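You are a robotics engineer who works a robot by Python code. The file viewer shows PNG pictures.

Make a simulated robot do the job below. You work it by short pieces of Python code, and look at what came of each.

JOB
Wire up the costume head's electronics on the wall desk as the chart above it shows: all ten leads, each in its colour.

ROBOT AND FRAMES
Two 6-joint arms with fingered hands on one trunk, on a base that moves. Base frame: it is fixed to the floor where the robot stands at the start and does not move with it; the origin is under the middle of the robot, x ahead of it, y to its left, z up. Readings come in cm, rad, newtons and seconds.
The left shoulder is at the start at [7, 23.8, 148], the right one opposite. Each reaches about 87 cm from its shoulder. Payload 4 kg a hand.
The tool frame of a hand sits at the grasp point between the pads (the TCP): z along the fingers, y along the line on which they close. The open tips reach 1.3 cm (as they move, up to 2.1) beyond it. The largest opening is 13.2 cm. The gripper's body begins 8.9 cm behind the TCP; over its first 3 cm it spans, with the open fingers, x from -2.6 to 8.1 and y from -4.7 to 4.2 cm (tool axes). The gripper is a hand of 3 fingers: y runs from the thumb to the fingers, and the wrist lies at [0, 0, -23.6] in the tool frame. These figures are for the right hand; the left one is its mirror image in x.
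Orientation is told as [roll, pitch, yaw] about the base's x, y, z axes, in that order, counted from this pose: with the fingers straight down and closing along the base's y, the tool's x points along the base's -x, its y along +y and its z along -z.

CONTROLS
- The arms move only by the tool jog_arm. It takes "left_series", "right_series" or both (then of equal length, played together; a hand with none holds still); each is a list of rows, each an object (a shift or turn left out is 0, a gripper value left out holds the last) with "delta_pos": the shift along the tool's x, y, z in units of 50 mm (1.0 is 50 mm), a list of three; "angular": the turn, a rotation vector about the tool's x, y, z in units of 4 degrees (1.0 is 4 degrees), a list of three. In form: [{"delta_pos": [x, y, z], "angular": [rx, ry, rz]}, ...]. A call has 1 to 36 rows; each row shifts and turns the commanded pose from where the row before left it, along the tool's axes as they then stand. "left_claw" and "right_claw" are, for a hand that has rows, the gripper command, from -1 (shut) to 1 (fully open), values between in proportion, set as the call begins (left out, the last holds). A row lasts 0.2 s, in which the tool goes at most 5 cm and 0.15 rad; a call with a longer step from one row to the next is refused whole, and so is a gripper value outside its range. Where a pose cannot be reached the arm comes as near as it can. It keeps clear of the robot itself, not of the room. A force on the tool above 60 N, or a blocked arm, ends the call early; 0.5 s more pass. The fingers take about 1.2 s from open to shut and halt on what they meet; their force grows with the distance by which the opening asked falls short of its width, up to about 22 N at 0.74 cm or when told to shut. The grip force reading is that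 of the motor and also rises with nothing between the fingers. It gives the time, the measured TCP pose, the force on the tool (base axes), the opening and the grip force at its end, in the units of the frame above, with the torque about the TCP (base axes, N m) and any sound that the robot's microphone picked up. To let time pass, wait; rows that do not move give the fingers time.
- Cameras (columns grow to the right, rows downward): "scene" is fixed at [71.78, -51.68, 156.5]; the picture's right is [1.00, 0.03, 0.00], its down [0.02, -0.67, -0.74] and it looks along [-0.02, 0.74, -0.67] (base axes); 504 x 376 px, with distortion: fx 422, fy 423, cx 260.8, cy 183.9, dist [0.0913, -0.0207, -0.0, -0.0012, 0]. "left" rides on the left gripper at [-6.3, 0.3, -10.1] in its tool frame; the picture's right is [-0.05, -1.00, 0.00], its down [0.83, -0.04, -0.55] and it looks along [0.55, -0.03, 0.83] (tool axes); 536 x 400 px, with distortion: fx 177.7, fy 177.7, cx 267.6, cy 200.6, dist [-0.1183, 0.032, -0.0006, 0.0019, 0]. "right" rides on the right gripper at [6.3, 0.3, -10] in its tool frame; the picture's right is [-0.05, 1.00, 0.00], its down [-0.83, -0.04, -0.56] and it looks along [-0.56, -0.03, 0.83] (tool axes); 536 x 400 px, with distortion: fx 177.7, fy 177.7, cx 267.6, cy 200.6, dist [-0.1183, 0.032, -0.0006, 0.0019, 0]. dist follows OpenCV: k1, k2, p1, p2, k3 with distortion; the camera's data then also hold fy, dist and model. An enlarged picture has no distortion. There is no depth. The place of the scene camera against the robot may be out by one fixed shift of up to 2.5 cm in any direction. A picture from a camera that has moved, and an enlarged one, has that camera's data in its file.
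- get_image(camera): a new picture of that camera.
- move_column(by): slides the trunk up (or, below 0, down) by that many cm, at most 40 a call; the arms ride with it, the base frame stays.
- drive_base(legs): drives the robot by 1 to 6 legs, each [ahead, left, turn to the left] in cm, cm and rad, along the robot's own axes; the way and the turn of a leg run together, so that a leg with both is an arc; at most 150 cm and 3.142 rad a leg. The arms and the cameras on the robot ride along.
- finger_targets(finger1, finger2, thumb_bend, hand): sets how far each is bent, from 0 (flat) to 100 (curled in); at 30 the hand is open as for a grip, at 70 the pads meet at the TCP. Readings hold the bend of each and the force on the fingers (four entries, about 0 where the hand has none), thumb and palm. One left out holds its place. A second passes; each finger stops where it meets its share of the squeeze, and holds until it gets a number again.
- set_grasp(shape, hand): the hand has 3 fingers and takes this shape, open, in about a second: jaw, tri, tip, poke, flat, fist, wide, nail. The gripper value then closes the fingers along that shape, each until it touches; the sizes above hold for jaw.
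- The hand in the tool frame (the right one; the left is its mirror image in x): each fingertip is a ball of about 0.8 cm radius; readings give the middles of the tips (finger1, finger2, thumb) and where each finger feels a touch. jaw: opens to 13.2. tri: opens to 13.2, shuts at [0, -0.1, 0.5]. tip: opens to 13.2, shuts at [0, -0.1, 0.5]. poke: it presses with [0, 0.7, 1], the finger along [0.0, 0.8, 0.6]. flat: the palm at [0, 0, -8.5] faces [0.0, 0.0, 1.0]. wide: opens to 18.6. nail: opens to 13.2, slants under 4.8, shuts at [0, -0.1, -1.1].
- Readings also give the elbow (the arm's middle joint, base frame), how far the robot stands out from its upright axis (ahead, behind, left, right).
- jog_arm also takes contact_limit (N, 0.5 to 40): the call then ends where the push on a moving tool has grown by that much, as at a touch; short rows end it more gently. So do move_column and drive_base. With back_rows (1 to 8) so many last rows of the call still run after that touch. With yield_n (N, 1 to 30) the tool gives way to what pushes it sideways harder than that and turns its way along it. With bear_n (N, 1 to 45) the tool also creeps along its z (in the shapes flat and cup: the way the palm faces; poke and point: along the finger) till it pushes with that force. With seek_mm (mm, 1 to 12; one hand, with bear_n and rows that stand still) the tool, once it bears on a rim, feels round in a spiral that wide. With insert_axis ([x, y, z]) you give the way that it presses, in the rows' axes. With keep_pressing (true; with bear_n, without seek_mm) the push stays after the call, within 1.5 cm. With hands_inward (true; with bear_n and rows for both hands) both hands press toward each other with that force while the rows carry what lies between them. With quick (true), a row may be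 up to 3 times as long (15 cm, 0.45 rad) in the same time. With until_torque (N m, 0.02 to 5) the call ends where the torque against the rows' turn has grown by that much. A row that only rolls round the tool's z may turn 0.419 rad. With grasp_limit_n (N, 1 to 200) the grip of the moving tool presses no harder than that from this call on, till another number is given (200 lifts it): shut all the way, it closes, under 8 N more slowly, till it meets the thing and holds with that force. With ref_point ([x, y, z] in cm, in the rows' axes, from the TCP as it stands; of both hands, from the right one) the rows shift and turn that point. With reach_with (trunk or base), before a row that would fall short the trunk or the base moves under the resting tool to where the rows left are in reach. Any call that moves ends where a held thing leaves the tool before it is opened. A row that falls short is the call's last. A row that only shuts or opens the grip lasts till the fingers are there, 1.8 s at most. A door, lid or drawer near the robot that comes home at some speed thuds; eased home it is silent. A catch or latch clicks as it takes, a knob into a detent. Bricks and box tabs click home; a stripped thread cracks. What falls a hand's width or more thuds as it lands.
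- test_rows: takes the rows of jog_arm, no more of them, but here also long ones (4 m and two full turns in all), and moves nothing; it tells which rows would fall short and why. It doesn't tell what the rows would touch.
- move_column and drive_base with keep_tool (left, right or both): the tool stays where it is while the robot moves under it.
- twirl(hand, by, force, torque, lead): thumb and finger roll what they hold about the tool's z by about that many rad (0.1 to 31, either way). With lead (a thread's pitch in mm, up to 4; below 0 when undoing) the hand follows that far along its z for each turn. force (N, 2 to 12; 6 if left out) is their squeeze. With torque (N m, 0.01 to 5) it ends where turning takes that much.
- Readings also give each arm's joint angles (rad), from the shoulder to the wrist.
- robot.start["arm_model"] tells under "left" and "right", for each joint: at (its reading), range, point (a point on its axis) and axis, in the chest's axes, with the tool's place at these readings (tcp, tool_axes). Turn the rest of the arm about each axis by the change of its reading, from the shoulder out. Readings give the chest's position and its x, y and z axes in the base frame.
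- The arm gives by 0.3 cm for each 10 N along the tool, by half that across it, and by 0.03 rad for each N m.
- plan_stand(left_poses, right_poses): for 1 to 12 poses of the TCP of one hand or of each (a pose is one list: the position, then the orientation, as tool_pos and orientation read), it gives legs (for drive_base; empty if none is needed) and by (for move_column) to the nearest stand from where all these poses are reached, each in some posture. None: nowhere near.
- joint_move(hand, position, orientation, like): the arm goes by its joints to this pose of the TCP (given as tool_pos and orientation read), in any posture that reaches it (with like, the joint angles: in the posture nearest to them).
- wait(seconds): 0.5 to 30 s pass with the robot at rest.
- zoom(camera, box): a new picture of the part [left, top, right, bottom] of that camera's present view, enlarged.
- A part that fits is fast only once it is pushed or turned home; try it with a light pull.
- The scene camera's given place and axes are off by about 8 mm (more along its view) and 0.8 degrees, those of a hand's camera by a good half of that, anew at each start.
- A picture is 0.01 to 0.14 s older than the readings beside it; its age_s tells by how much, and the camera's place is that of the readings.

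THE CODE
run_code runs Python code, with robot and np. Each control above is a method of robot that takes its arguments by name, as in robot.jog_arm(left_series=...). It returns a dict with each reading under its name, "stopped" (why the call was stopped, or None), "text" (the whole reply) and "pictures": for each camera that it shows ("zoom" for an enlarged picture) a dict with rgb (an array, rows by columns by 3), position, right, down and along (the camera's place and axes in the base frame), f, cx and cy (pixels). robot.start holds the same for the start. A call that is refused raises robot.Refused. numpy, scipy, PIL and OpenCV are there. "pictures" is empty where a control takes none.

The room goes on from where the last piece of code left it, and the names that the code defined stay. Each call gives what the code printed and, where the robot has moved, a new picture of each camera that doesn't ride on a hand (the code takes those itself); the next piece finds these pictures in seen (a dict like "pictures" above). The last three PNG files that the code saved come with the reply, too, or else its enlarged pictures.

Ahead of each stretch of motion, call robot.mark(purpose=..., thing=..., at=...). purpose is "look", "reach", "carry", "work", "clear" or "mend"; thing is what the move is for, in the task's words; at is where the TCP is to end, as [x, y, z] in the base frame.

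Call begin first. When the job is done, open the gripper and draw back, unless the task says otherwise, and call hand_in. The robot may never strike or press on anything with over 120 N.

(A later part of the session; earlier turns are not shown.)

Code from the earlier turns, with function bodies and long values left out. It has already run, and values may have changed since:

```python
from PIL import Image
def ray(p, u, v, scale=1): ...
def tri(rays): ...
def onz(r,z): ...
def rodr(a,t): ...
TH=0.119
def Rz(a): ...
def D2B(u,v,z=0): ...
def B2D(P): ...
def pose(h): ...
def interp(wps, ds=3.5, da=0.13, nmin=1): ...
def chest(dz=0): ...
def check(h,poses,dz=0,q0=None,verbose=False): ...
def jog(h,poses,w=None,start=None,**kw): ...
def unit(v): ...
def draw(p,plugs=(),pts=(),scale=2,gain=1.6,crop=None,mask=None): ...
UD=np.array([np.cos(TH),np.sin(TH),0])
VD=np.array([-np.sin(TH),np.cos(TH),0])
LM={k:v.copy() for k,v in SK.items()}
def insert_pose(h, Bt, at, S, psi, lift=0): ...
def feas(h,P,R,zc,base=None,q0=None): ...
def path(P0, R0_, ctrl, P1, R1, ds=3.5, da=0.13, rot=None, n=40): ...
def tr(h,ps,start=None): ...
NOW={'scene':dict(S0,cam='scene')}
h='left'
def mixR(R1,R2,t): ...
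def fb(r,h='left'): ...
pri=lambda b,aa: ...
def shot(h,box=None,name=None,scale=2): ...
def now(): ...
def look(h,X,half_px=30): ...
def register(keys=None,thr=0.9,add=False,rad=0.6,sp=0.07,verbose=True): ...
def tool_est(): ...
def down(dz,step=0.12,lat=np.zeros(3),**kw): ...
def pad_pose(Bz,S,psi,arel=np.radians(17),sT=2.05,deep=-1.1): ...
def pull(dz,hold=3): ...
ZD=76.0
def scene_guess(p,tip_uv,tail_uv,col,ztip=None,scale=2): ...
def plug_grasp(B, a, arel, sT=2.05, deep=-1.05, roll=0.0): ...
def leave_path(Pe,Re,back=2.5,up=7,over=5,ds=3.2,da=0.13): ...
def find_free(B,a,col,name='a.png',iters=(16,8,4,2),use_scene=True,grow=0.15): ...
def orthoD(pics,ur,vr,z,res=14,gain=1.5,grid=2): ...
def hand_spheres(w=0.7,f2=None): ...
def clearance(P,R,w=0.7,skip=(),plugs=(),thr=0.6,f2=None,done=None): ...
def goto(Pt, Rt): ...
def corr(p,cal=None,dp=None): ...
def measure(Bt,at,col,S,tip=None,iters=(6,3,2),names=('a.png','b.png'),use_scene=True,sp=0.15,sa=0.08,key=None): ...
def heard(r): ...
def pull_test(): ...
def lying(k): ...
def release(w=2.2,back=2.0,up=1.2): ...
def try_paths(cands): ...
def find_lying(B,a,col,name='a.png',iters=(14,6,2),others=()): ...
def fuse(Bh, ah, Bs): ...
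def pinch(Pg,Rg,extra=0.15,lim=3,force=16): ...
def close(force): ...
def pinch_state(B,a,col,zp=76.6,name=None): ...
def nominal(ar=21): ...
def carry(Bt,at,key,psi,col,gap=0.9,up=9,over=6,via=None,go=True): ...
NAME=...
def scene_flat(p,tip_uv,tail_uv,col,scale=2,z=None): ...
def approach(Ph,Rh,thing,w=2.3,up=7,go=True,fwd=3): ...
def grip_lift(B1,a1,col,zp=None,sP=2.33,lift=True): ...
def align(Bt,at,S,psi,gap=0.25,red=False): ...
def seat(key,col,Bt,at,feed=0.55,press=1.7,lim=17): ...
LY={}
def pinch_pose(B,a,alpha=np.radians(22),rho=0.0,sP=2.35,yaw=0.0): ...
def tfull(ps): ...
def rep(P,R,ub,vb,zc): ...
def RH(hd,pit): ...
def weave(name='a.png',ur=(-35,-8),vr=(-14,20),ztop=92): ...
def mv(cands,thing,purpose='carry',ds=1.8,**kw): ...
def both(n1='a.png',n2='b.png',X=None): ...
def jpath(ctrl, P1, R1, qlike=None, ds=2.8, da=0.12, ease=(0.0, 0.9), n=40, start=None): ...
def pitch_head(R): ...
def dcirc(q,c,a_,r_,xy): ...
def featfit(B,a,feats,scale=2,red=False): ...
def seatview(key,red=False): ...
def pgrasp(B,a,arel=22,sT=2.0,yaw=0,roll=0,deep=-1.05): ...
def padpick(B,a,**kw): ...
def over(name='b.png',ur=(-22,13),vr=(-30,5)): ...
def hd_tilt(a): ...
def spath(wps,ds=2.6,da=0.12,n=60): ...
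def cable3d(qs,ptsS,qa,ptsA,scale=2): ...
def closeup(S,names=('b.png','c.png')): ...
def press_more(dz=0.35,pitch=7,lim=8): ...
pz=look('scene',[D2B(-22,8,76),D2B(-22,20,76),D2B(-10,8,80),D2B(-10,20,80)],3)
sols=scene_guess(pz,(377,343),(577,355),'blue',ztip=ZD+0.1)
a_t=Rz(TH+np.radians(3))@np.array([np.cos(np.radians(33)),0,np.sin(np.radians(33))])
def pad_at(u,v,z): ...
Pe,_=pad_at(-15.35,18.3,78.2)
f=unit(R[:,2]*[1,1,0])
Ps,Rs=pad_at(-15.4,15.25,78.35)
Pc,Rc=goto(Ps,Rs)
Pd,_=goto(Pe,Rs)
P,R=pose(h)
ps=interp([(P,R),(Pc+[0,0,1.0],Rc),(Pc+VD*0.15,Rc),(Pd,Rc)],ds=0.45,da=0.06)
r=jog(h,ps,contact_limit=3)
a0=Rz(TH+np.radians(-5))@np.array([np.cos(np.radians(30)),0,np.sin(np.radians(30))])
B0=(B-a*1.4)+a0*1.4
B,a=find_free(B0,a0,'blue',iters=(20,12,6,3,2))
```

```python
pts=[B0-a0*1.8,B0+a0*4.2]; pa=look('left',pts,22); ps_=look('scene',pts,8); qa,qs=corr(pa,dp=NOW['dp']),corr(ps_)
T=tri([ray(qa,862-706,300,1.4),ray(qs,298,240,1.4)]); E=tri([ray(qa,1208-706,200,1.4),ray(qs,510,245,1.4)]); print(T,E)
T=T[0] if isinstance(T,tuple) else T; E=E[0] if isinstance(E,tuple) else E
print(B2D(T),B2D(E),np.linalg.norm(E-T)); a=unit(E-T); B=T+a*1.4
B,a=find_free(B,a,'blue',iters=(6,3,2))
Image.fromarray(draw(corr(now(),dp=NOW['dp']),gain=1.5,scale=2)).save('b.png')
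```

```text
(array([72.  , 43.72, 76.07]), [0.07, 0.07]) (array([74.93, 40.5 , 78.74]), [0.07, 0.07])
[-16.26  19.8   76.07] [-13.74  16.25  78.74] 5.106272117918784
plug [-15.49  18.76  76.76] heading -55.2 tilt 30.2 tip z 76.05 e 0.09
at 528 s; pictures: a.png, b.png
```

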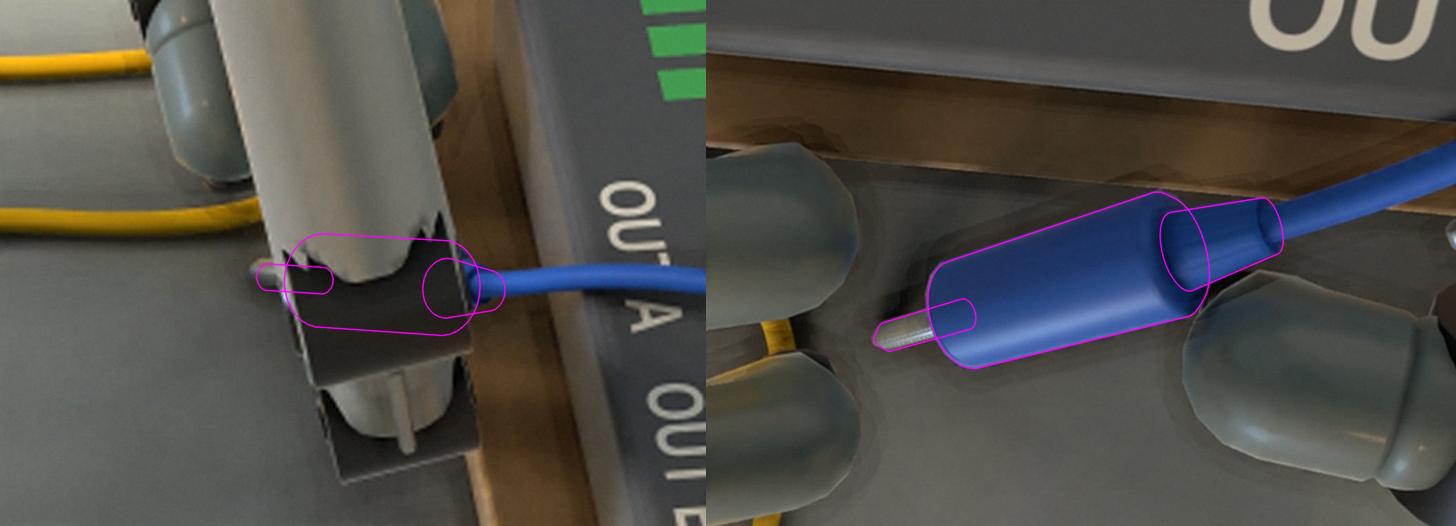

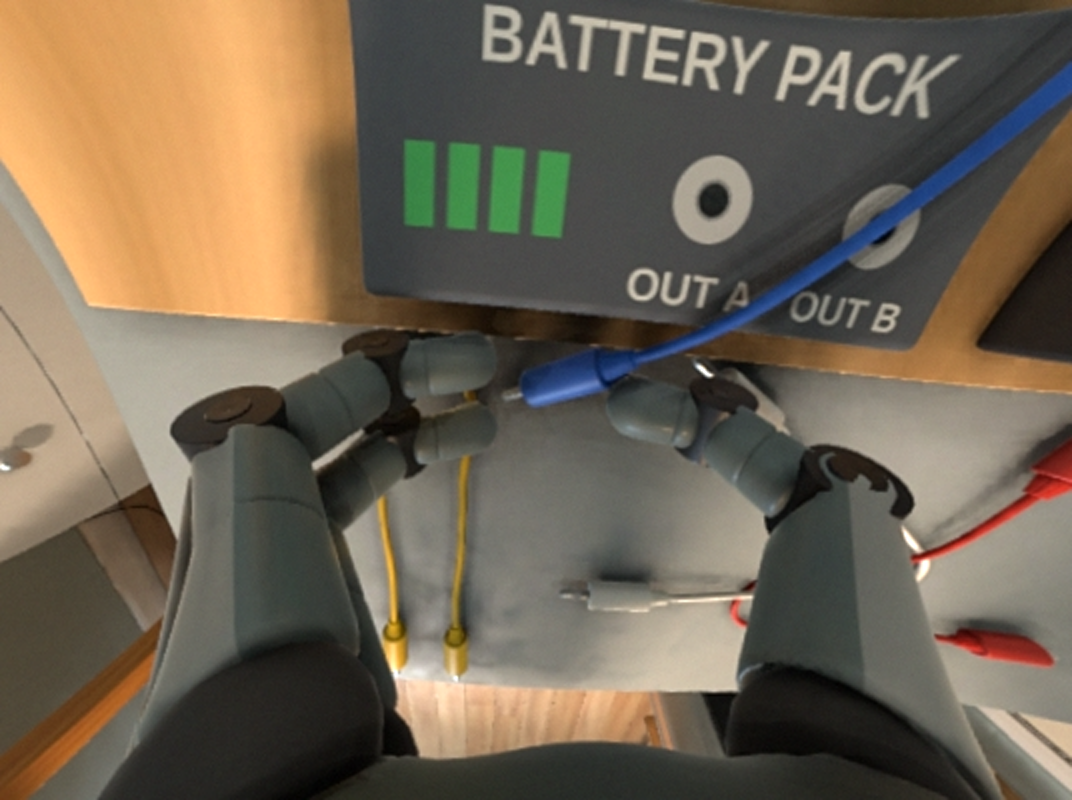

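```python
def by_f1(u,v,z,hd,pit,roll,w=2.3):
    R=RH(hd,pit); R=rodr(Rz(TH+np.radians(hd))@np.array([1.,0,0]),np.radians(-roll))@R
    return D2B(u,v,z)-R@np.array([-1.2,w/2+0.8,-1.1]),R
pl_=[('w',LY['wf']),('b',(B,a))]
W=[by_f1(-13.95,20.3,78.2,2,90,4),by_f1(-13.85,19.9,77.5,2,96,6),by_f1(-14.6,19.2,77.4,0,96,6),by_f1(-15.6,18.5,77.25,-4,96,6),by_f1(-16.4,17.9,77.2,-8,94,6)]
for P_,R_ in W:
    print(B2D(P_),clearance(P_,R_,2.3,thr=1,plugs=pl_),'f2',B2D(P_+R_@[1.2,1.95,-1.1]),'th',B2D(P_+R_@[0,-1.95,-1.1]),'thdip',B2D(P_+R_@[0,-4.15,-1.65]))
P,R=tool_est(); print(B2D(P+R@[-1.15,2.36,-1.13]),B2D(P+R@[0,-2.55,-1.2]))
```

```text
[-15.08  18.24  77.24] {'bat': 0.55, 'board': 0.8, 'pb': -0.37} f2 [-16.35  20.22  78.2 ] th [-15.01  16.37  78.47] thdip [-14.94  14.22  79.17]
[-15.09  17.82  76.74] {'bat': 0.35, 'board': 0.08, 'desk': 0.73, 'pb': -0.27} f2 [-16.24  19.84  77.75] th [-14.91  16.    78.03] thdip [-14.78  13.87  78.81]
[-15.91  17.16  76.64] {'bat': 0.86, 'board': 0.19, 'desk': 0.63, 'pw': 0.77, 'pb': -0.33} f2 [-16.99  19.23  77.65] th [-15.79  15.33  77.93] thdip [-15.74  13.2   78.71]
[-17.05  16.56  76.49] {'board': 0.79, 'desk': 0.48, 'pb': -0.99} f2 [-17.98  18.69  77.5 ] th [-17.06  14.73  77.78] thdip [-17.15  12.6   78.56]
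[-17.95  16.05  76.4 ] {'desk': 0.45, 'pb': -0.4} f2 [-18.77  18.25  77.37] th [-18.12  14.23  77.69] thdip [-18.38  12.12  78.47]
[-14.26  20.73  78.58] [-15.17  15.77  78.41]
at 528 s; pictures: none, as the robot has not moved
```

```python
W=[by_f1(-13.9,20.2,77.9,2,90,4,3.15),by_f1(-13.85,19.85,77.5,2,96,6,3.15),by_f1(-14.6,19.2,77.4,0,96,6,3.15),by_f1(-15.6,18.5,77.25,-4,96,6,3.15),by_f1(-16.5,17.9,77.2,-8,94,6,3.15)]
for P_,R_ in W: print(clearance(P_,R_,3.15,thr=0.8,plugs=pl_))
P,R=pose(h); ps=interp([(P,R)]+[goto(*w_) for w_ in W],ds=0.45,da=0.06); print(len(ps),tr(h,ps))
robot.mark(purpose='mend',thing='blue plug, pushed square to the battery',at=W[-1][0].tolist())
r=jog(h,ps,contact_limit=3); fb(r)
def views(X,n1='a.png',n2='b.png'):
    register(verbose=False); pa=look('left',X,22); ps_=look('scene',X,8); qa,qs=corr(pa,dp=NOW['dp']),corr(ps_)
    Image.fromarray(draw(qa,gain=1.6,scale=2)).save(n1); Image.fromarray(draw(qs,gain=2,scale=2)).save(n2); return qa,qs
qa,qs=views([D2B(-20,20,76),D2B(-12,12,79.5),D2B(-20,12,76),D2B(-12,20,79.5)])
```

```text
{'bat': 0.5, 'board': 0.5, 'pb': 0.29}
{'bat': 0.34, 'board': 0.08, 'desk': 0.73, 'pw': 0.76, 'pb': 0.27}
{'board': 0.19, 'desk': 0.63, 'pw': 0.69, 'pb': -0.33}
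{'board': 0.79, 'desk': 0.48, 'pb': -0.99}
{'desk': 0.45, 'pb': -0.31}
14 every row is in reach
t 530.2 stop stopped in row 7 (left hand): the force on the tool changed by as much as was asked; the commanded pose now lies on the row's line, as far along as the tool got P [73.42, 41.33, 76.82] F [-2.0, -0.4, 2.8] w 3.07 gf 0.1 bend [67.0, 65.0, 49.0] ff [3.1, 0.0, 0.1, 0.0, 0.0, 0.1] tips [[-1.25, 2.23, -1.14], [1.22, 2.46, -1.13], [0.04, -2.55, -1.22]] touch [[-1.51, 2.26, -0.35], None, None]
  >> ["stopped in row 7 (left hand): the force on the tool changed by as much as was asked; the commanded pose now lies on the row's line, as far along as the tool got"]
at 530 s; pictures: scene, a.png, b.png
```

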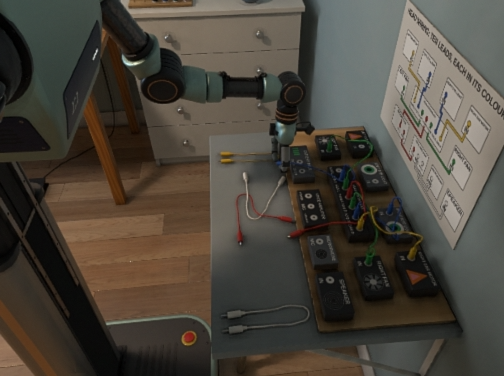

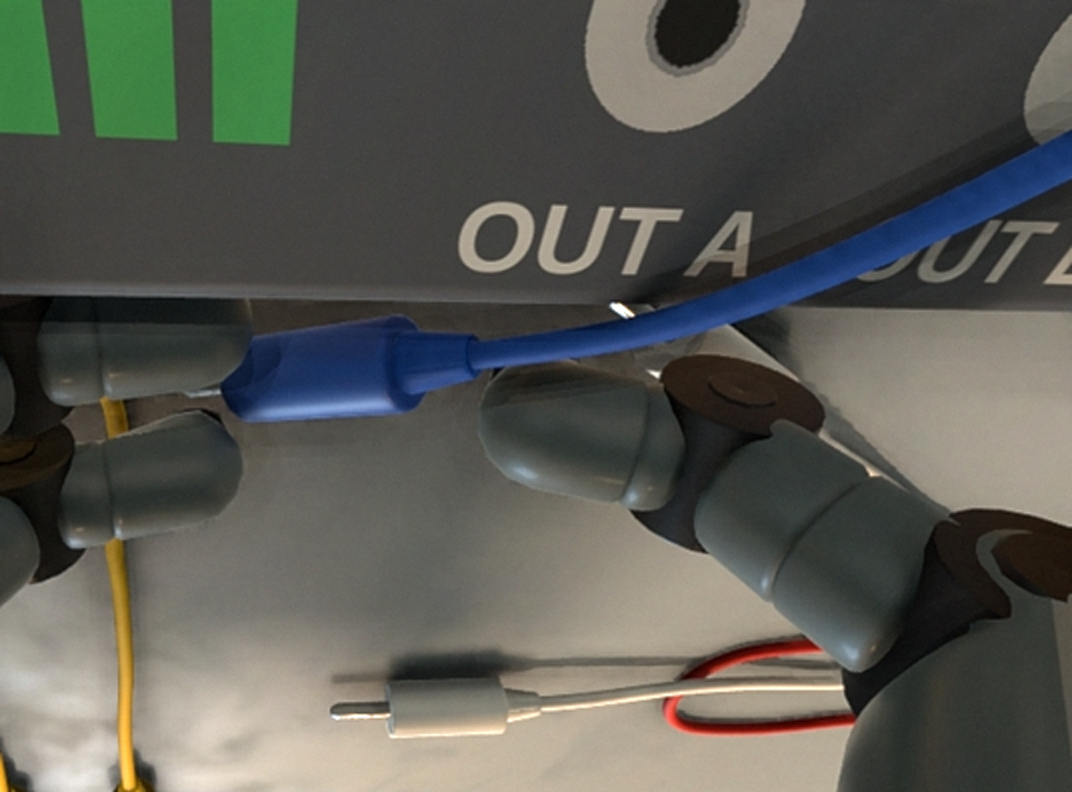

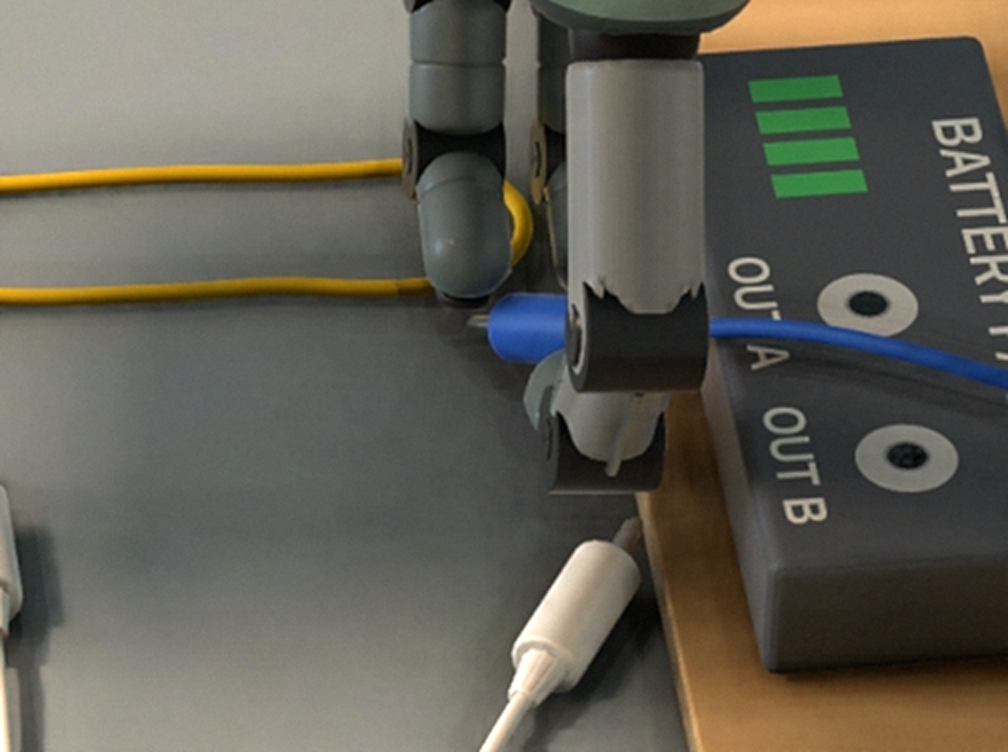

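```python
W=[by_f1(-14.5,19.35,77.62,0,96,6,3.15),by_f1(-15.1,18.9,77.4,-2,96,6,3.15),by_f1(-15.7,18.45,77.25,-4,96,6,3.15),by_f1(-16.5,17.9,77.2,-8,94,6,3.15)]
P,R=tool_est(); print(B2D(P+R@[-1.2,2.37,-1.1]))
P,R=pose(h); ps=interp([(P,R),(P+[0,0,0.25],R)]+[goto(*w_) for w_ in W],ds=0.4,da=0.06)
r=jog(h,ps,contact_limit=4); fb(r)
qa,qs=views([D2B(-20,20,76),D2B(-12,12,79.5),D2B(-20,12,76),D2B(-12,20,79.5)])
```

```text
[-14.    19.79  77.58]
t 531.6 stop stopped in row 5 (left hand): the force on the tool changed by as much as was asked; the commanded pose now lies on the row's line, as far along as the tool got P [73.06, 41.09, 76.92] F [-3.2, 0.4, 1.7] w 3.14 gf 0.1 bend [65.0, 65.0, 49.0] ff [4.1, 0.1, 0.1, 0.0, 0.0, 0.0] tips [[-1.15, 2.42, -1.03], [1.22, 2.46, -1.13], [0.04, -2.55, -1.22]] touch [[-1.6, 2.6, -0.43], None, None]
  >> ["stopped in row 5 (left hand): the force on the tool changed by as much as was asked; the commanded pose now lies on the row's line, as far along as the tool got"]
at 532 s; pictures: scene, a.png, b.png
```

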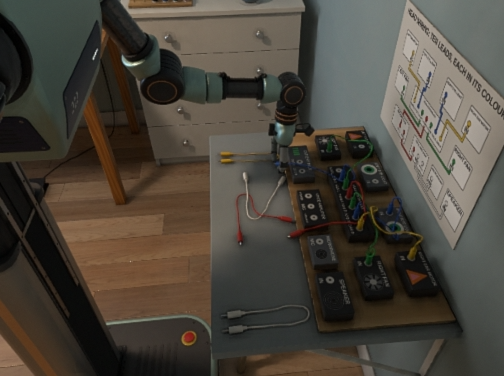

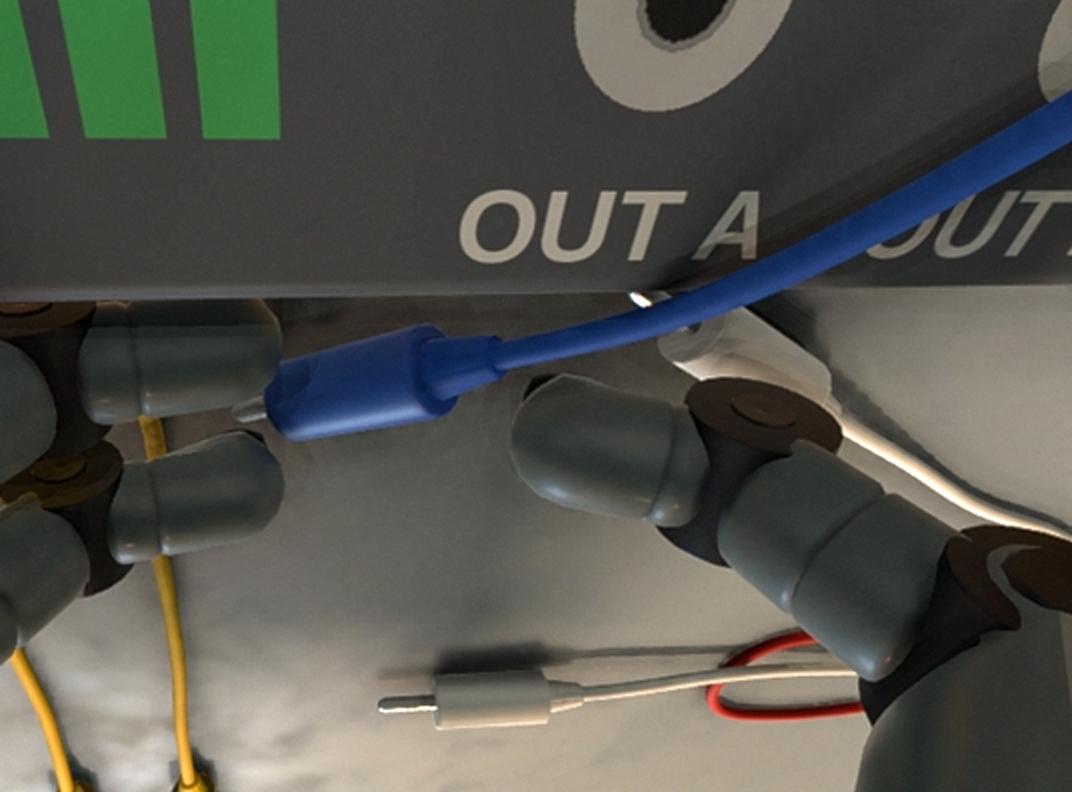

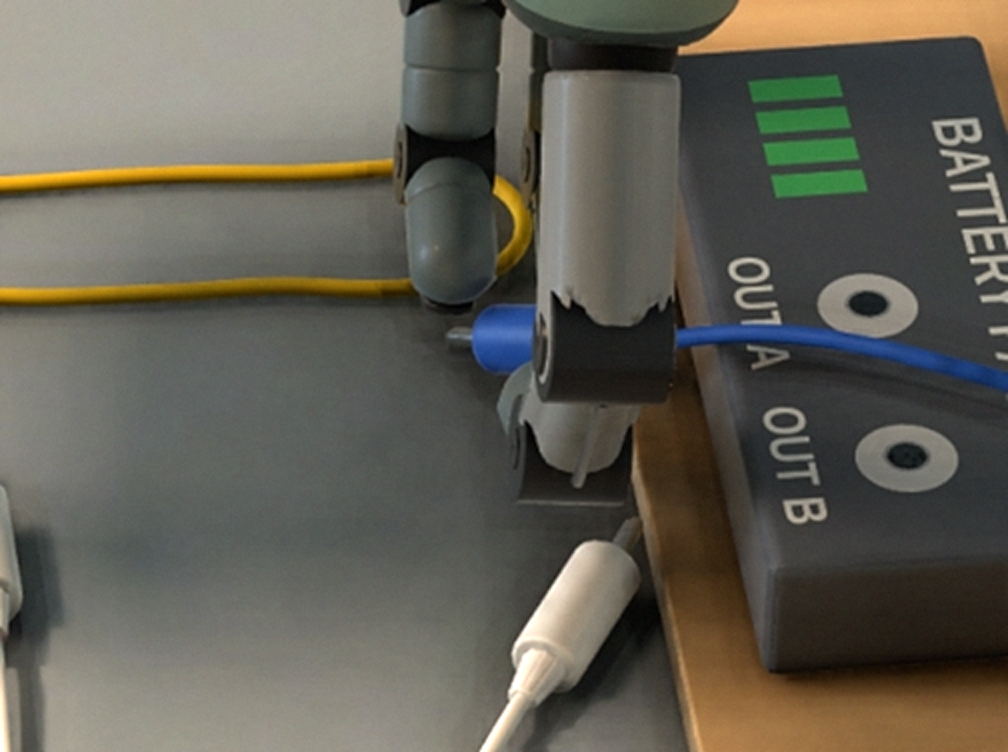

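```python
P,R=tool_est(); print(B2D(P+R@[-1.2,2.37,-1.1]))
W=[by_f1(-15.0,19.1,77.6,-1,96,6,3.15),by_f1(-15.7,18.55,77.35,-4,96,6,3.15),by_f1(-16.5,17.95,77.25,-8,94,6,3.15)]
P,R=pose(h); ps=interp([(P,R)]+[goto(*w_) for w_ in W],ds=0.4,da=0.06)
r=jog(h,ps,contact_limit=6); fb(r)
qa,qs=views([D2B(-20,20,76),D2B(-12,12,79.5),D2B(-20,12,76),D2B(-12,20,79.5)])
```

```text
[-14.25  19.51  77.65]
t 534.0 stop None P [70.86, 39.62, 76.39] F [-0.2, 0.1, -0.1] w 3.14 gf 0.1 bend [66.0, 65.0, 49.0] ff [0.1, 0.0, 0.0, 0.0, 0.1, 0.0] tips [[-1.15, 2.27, -1.07], [1.22, 2.46, -1.13], [0.04, -2.55, -1.22]] touch None
at 534 s; pictures: scene, a.png, b.png
```

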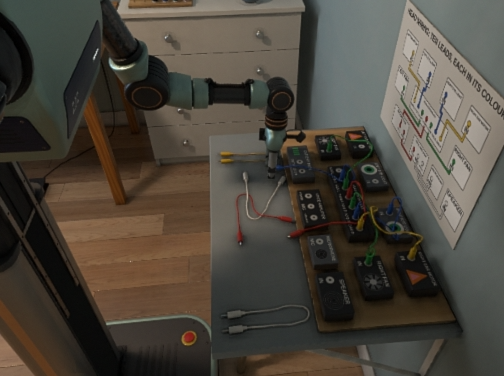

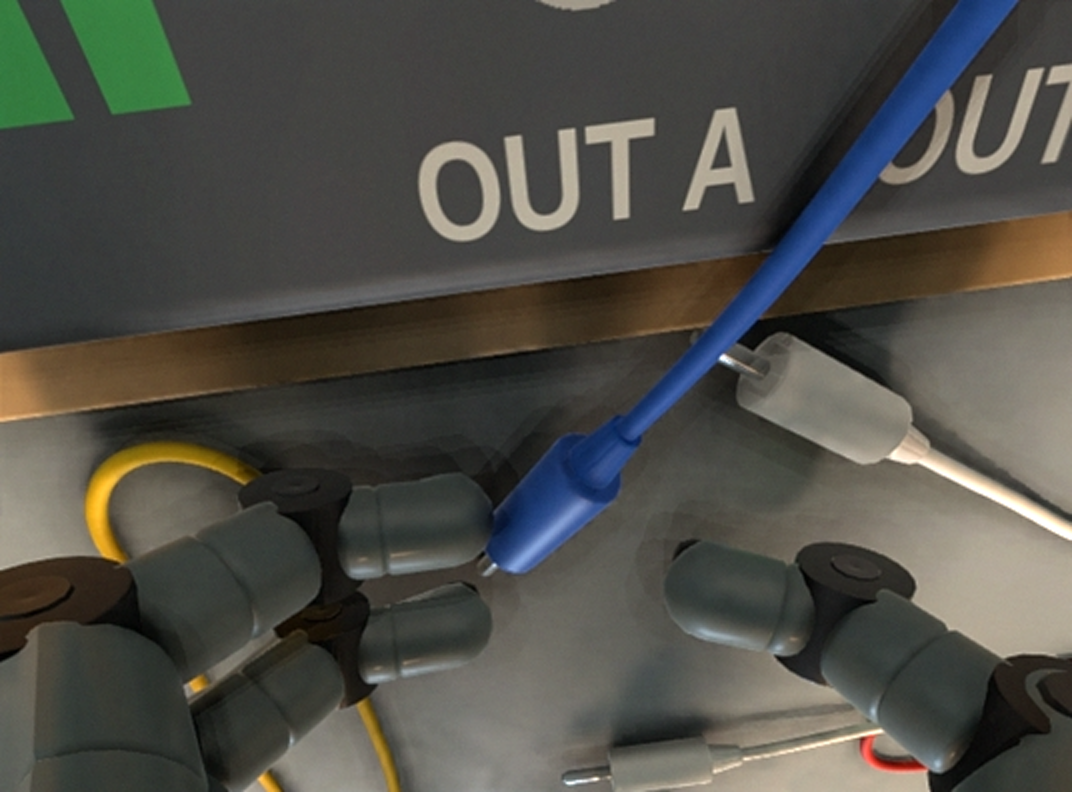

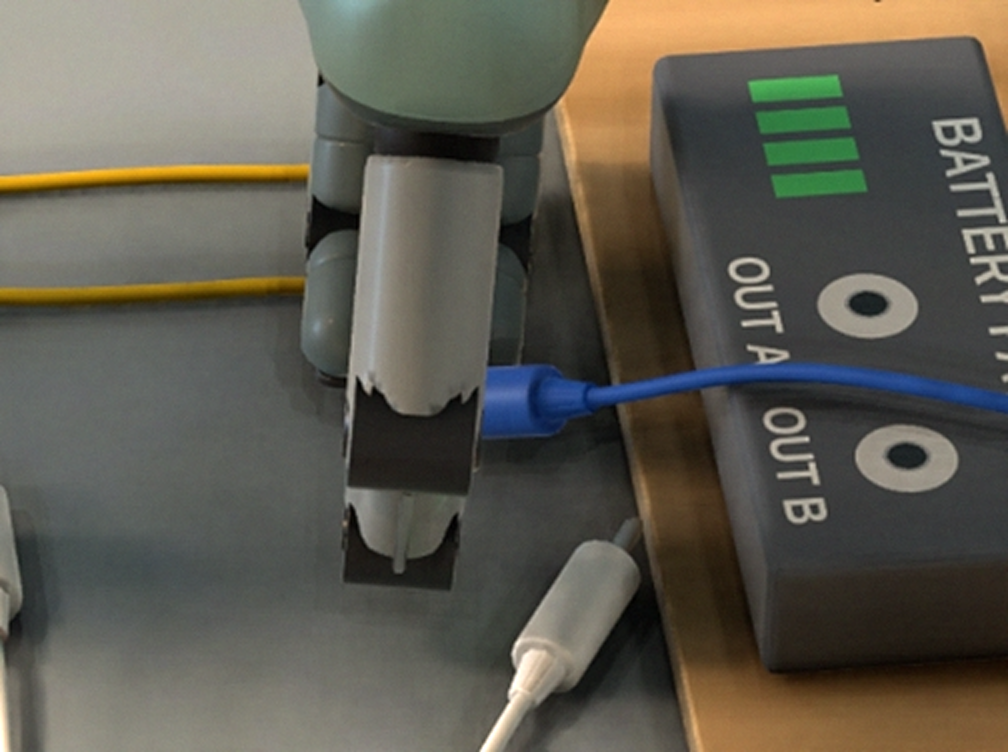

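```python
E=tri([ray(qa,628,430,2),ray(qs,590,398,2)])[0]; T=onz(ray(qa,480,574,2),ZD+0.1); a=unit(E-T); B=E-a*3.62; print(B2D(T),B2D(E),np.linalg.norm(E-T),hd_tilt(a))
B,a=find_free(B,a,'blue',iters=(6,3,2))
for yaw in (0,8,16,24):
    Pg,Rg=pgrasp(B,a,yaw=yaw,roll=5); print(yaw,pitch_head(Rg),clearance(Pg,Rg,2.3,thr=1,plugs=[('w',LY['wf']),('b',(B,a))]))
```

```text
[-18.31  17.77  76.1 ] [-14.74  15.09  78.21] 4.933947854780191 (-36.9, 25.3)
plug [-17.28  16.99  76.61] heading -35.8 tilt 27.1 tip z 75.97 e 0.16
0 (83, -33) {'bat': -0.87, 'board': 0.43, 'desk': 0.65, 'pb': 0.51}
8 (83, -25) {'bat': -0.45, 'board': 0.43, 'desk': 0.65, 'pw': 0.93, 'pb': 0.49}
16 (83, -17) {'bat': 0.03, 'board': 0.43, 'desk': 0.65, 'pw': 0.45, 'pb': 0.33}
24 (83, -9) {'bat': 0.55, 'board': 0.43, 'desk': 0.65, 'pw': 0.03, 'pb': 0.16}
at 534 s; pictures: a.png
```

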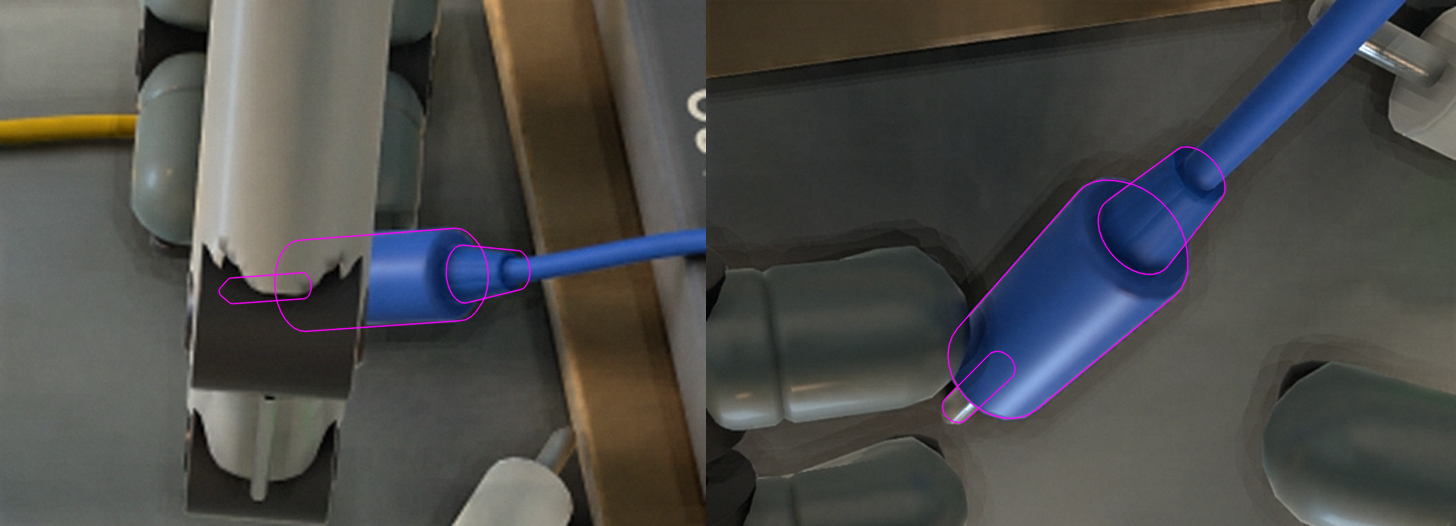

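```python
W=[by_f1(-16.9,17.25,77.25,-8,94,6,3.15),by_f1(-17.25,16.4,77.25,-8,94,6,3.15)]
P,R=pose(h); ps=interp([(P,R)]+[goto(*w_) for w_ in W],ds=0.35,da=0.06)
r=jog(h,ps,contact_limit=5); fb(r)
qa,qs=views([D2B(-20,20,76),D2B(-12,12,79.5),D2B(-20,12,76),D2B(-12,20,79.5)],n1='b.png',n2='c.png')
a0=Rz(TH+np.radians(-20))@np.array([np.cos(np.radians(24)),0,np.sin(np.radians(24))]); B0=D2B(-17.95,15.45,76.65)
B,a=find_free(B0,a0,'blue',iters=(14,8,4,2))
for yaw in (0,5,10):
    Pg,Rg=pgrasp(B,a,yaw=yaw,roll=6); print(yaw,pitch_head(Rg),clearance(Pg,Rg,2.3,thr=1,plugs=[('w',LY['wf']),('b',(B,a))]))
```

```text
t 535.9 stop None P [70.07, 37.63, 76.65] F [0.2, 0.2, -1.8] w 3.14 gf 0.1 bend [66.0, 65.0, 49.0] ff [0.0, 0.0, 0.0, 0.0, 0.0, 0.0] tips [[-1.15, 2.27, -1.07], [1.22, 2.46, -1.13], [0.04, -2.55, -1.22]] touch None
plug [-18.21  14.56  77.19] heading 0.8 tilt -2.7 tip z 77.25 e 0.56
0 (65, 1) {'bat': 0.27, 'board': 0.42, 'desk': -0.11, 'pw': -0.96, 'pb': 0.51}
5 (65, 6) {'bat': 0.52, 'board': 0.62, 'desk': -0.11, 'pw': -0.87, 'pb': 0.5}
10 (65, 11) {'bat': 0.07, 'board': 0.46, 'desk': -0.11, 'pw': -0.94, 'pb': 0.42}
at 536 s; pictures: scene, b.png, c.png, a.png
```

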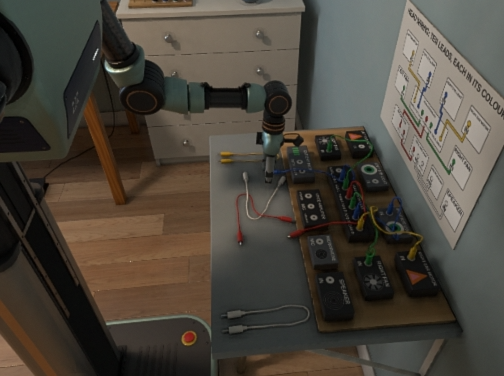

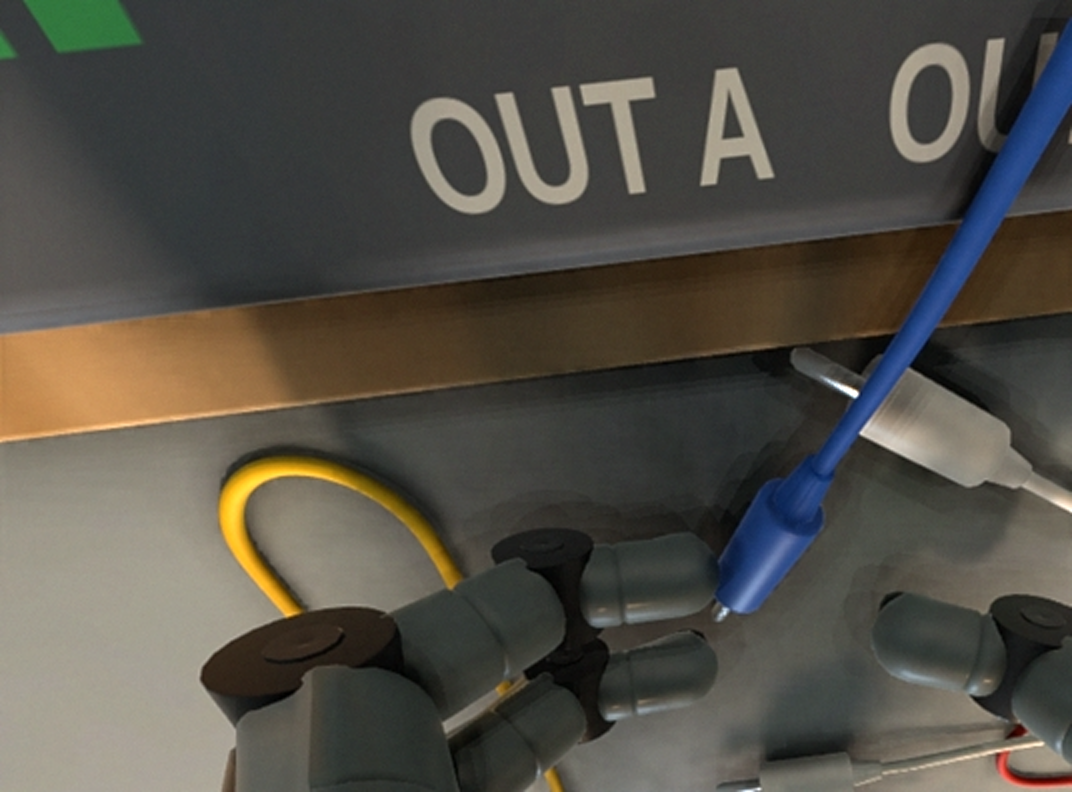

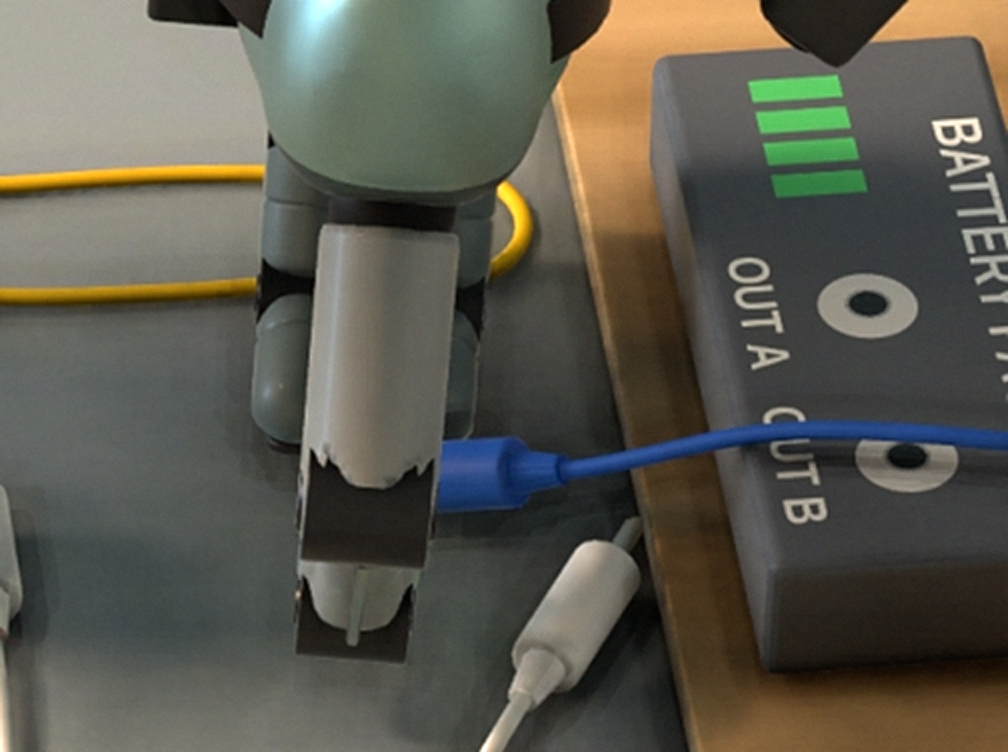

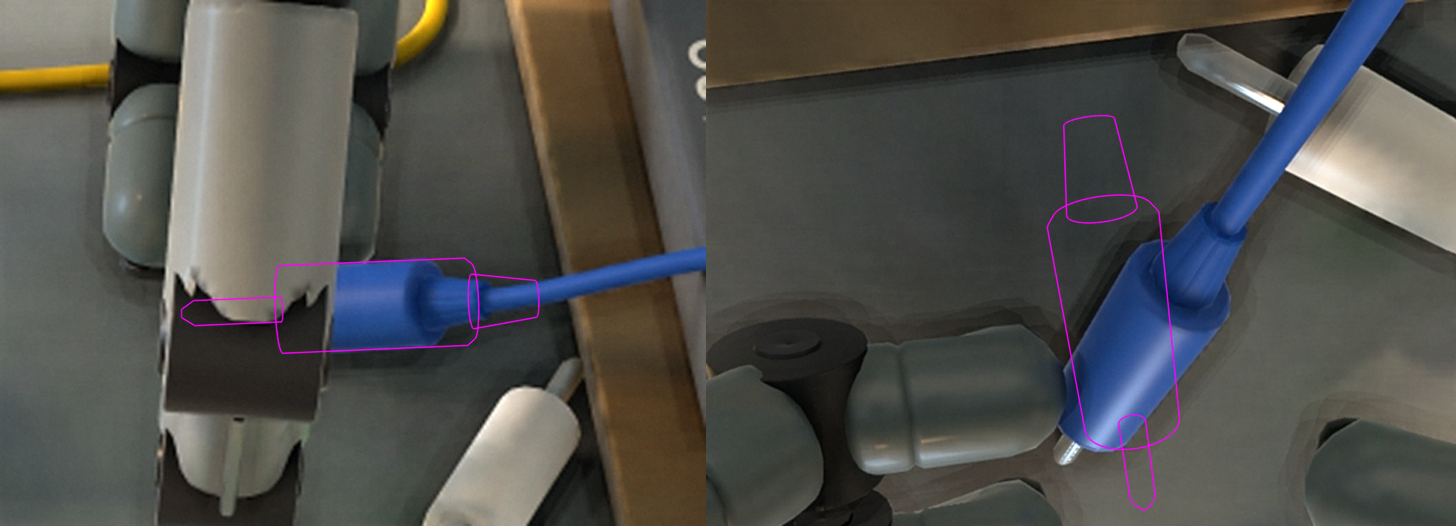

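```python
E=tri([ray(qa,820,470,2),ray(qs,562,470,2)])[0]; T=onz(ray(qa,718,620,2),ZD+0.1); a=unit(E-T); B=E-a*3.62; print(B2D(T),B2D(E),np.linalg.norm(E-T),hd_tilt(a))
B,a=find_free(B,a,'blue',iters=(4,3,2))
for yaw in (0,5,10,15):
  for roll in (0,6):
    Pg,Rg=pgrasp(B,a,yaw=yaw,roll=roll); print(yaw,roll,pitch_head(Rg),clearance(Pg,Rg,2.3,thr=1,plugs=[('w',LY['wf']),('b',(B,a))]))
```

```text
[-19.54  15.63  76.1 ] [-15.47  13.45  78.08] 5.021676122333245 (-28.3, 23.2)
plug [-18.27  15.04  76.69] heading -28.7 tilt 23.7 tip z 76.13 e 0.18
0 0 (88, -29) {'bat': 0.0, 'board': 0.43, 'desk': 0.72, 'pb': 0.51}
0 6 (84, -26) {'bat': 0.31, 'board': 0.58, 'desk': 0.61, 'pw': 0.91, 'pb': 0.51}
5 0 (88, -24) {'bat': 0.33, 'board': 0.5, 'desk': 0.72, 'pw': 0.91, 'pb': 0.5}
5 6 (84, -21) {'bat': 0.6, 'board': 0.63, 'desk': 0.61, 'pw': 0.68, 'pb': 0.5}
10 0 (88, -19) {'bat': 0.68, 'board': 0.58, 'desk': 0.72, 'pw': 0.71, 'pb': 0.44}
10 6 (84, -16) {'bat': 0.9, 'board': 0.7, 'desk': 0.61, 'pw': 0.4, 'pb': 0.44}
15 0 (88, -14) {'board': 0.67, 'desk': 0.72, 'pw': 0.5, 'pb': 0.33}
15 6 (84, -11) {'board': 0.78, 'desk': 0.61, 'pw': 0.15, 'pb': 0.34}
at 536 s; pictures: a.png
```

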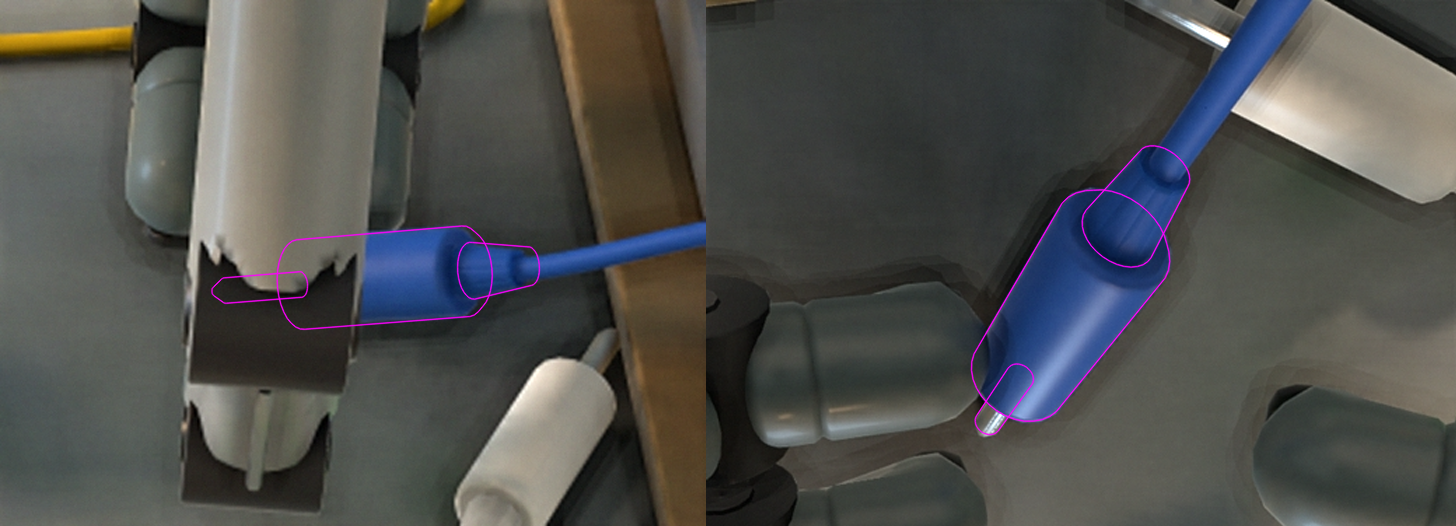

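```python
Pg,Rg=pgrasp(B,a,yaw=5,roll=3); Pc,Rc=goto(Pg,Rg); P,R=pose(h); lat=np.cross([0,0,1.],unit(a*[1,1,0]))
ps=interp([(P,R),((P+Pc)/2+lat*0.5+[0,0,0.45],mixR(R,Rc,0.6)),(Pc,Rc)],ds=0.45,da=0.06)
print([clearance(p_,r_,2.7,thr=0.3,plugs=[('w',LY['wf']),('b',(B,a))]) for p_,r_ in ps])
robot.mark(purpose='reach',thing='blue lead, other plug',at=Pg.tolist())
r=jog(h,ps,w=2.4,contact_limit=3); fb(r)
B,a=find_free(B,a,'blue',iters=(8,4,3,2)); P,R=tool_est(); print(R.T@(B-P),R.T@a,R.T@(B+a*2-P))
```

```text
[{'pb': 0.21}, {}, {}, {}, {}, {}, {}]
t 537.9 stop None P [72.24, 38.21, 76.35] F [-0.3, 0.7, 0.0] w 2.35 gf 0.0 bend [68.0, 68.0, 52.0] ff [0.0, 0.0, 0.0, 0.1, 0.0, 0.2] tips [[-1.2, 1.99, -1.07], [1.28, 1.96, -1.01], [-0.03, -2.06, -1.16]] touch None
plug [-18.35  15.02  76.63] heading -28.6 tilt 24.5 tip z 76.05 e 0.13
[ 1.77  0.03 -0.33] [-0.92 -0.08 -0.39] [-0.07 -0.12 -1.11]
at 538 s; pictures: scene, a.png
```

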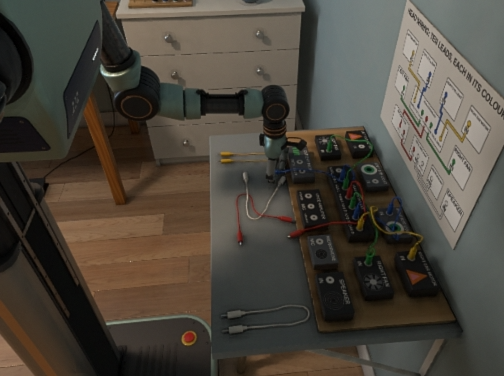

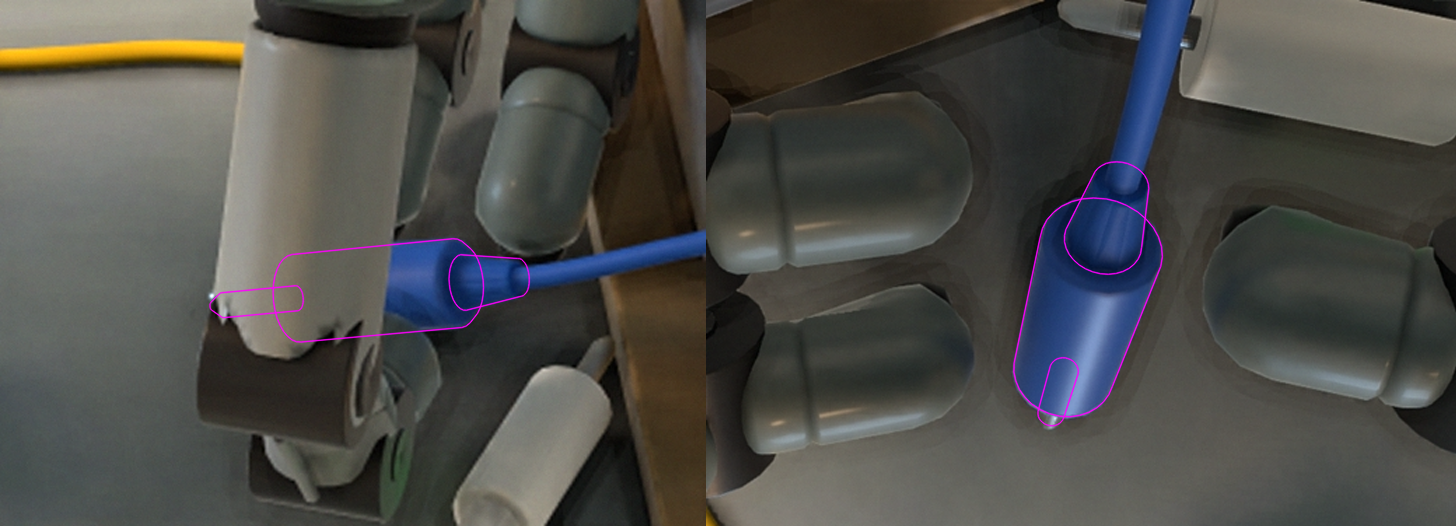

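```python
close(12); r=close(200)
Bf,af=find_free(B,a,'blue',iters=(6,3,2),name='c.png'); P,R=tool_est(); Bt,at=R.T@(Bf-P),R.T@af; print(Bt,at)
psi=TH+np.radians(-40); Pi,Ri=insert_pose(h,Bt,at,LM['LEYE'],psi,lift=1.4+1.0)
print(clearance(*insert_pose(h,Bt,at,LM['LEYE'],psi),2.3),feas(h,*insert_pose(h,Bt,at,LM['LEYE'],psi,lift=-0.4),130.3),chest()[0][2])
if r['left_grip_width']>0.25:
    P,R=pose(h); Pm=D2B(5,8,97); Rm=mixR(R,Ri,0.93)
    ps=try_paths([path(P,R,[P+[0,0,12]-UD*1,Pm+[0,0,2]-UD*10+VD*3],Pm,Rm,ds=3.0,rot=[(0.12,mixR(R,Rm,0.05))])])
    if ps:
        print(len(ps),check(h,ps),[(i,c) for i,c in enumerate([clearance(p_,r_,0.7,thr=0.4) for p_,r_ in ps]) if c])
        robot.mark(purpose='carry',thing='blue lead, plug to '+NAME['LEYE'],at=(Pi-[0,0,2.4]).tolist())
        r=jog(h,ps); fb(r); pz=over(ur=(-15,13),vr=(-5,26))
        Image.fromarray(draw(corr(now()),gain=1.5,scale=2)).save('a.png')
```

```text
t 539.4 stop None P [72.25, 38.2, 76.37] F [0.16, 0.06, -0.01] w 0.58 gf 9.3 bend [74.0, 74.0, 57.0] ff [2.1, 3.9, 0.0, 0.0, 5.7, 0.0] tips [[-1.18, 0.87, -1.09], [1.1, 0.99, -1.08], [-0.05, -1.29, -1.21]] touch [[-1.02, 0.3, -1.19], [1.13, 0.37, -0.8], [-0.03, -0.71, -1.05]]
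t 540.3 stop None P [72.25, 38.22, 76.39] F [0.02, 0.18, 0.81] w 0.44 gf 19.8 bend [74.0, 74.0, 89.0] ff [7.8, 9.6, 0.1, 0.0, 17.1, 0.0] tips [[-1.23, 0.76, -1.08], [1.19, 0.86, -1.04], [-0.06, -1.27, -1.33]] touch [[-1.0, 0.36, -1.28], [1.18, 0.39, -0.73], [0.05, -0.67, -1.11]]
plug [-18.5   14.72  76.69] heading -18.1 tilt 23.6 tip z 76.13 e 0.09
[ 1.79 -0.32 -0.37] [-0.92  0.09 -0.37]
{'LEYE': 0.14, 'pEYEL': 0.43} (array([ 0.7 ,  0.2 ,  0.  ,  0.3 ,  1.73, -0.83, -0.52]), np.float64(4.912991584656236e-12), np.float64(0.26158477805829705)) 136.73
12 (np.float64(0.0), np.float64(0.486), np.float64(0.23), array([ 0.28,  0.34,  0.  ,  1.33,  1.24, -0.89,  0.41])) []
t 543.3 stop None P [94.58, 34.51, 96.98] F [0.2, 1.6, 0.4] w 0.32 gf 22.2 bend [74.0, 74.0, 89.0] ff [8.6, 11.6, 0.1, 0.0, 20.7, 0.0] tips [[-1.23, 0.76, -1.08], [1.21, 0.91, -1.02], [-0.06, -1.27, -1.33]] touch [[-1.04, 0.34, -1.24], [1.2, 0.32, -0.66], [0.01, -0.67, -0.94]]
at 543 s; pictures: scene, c.png, b.png, a.png
```

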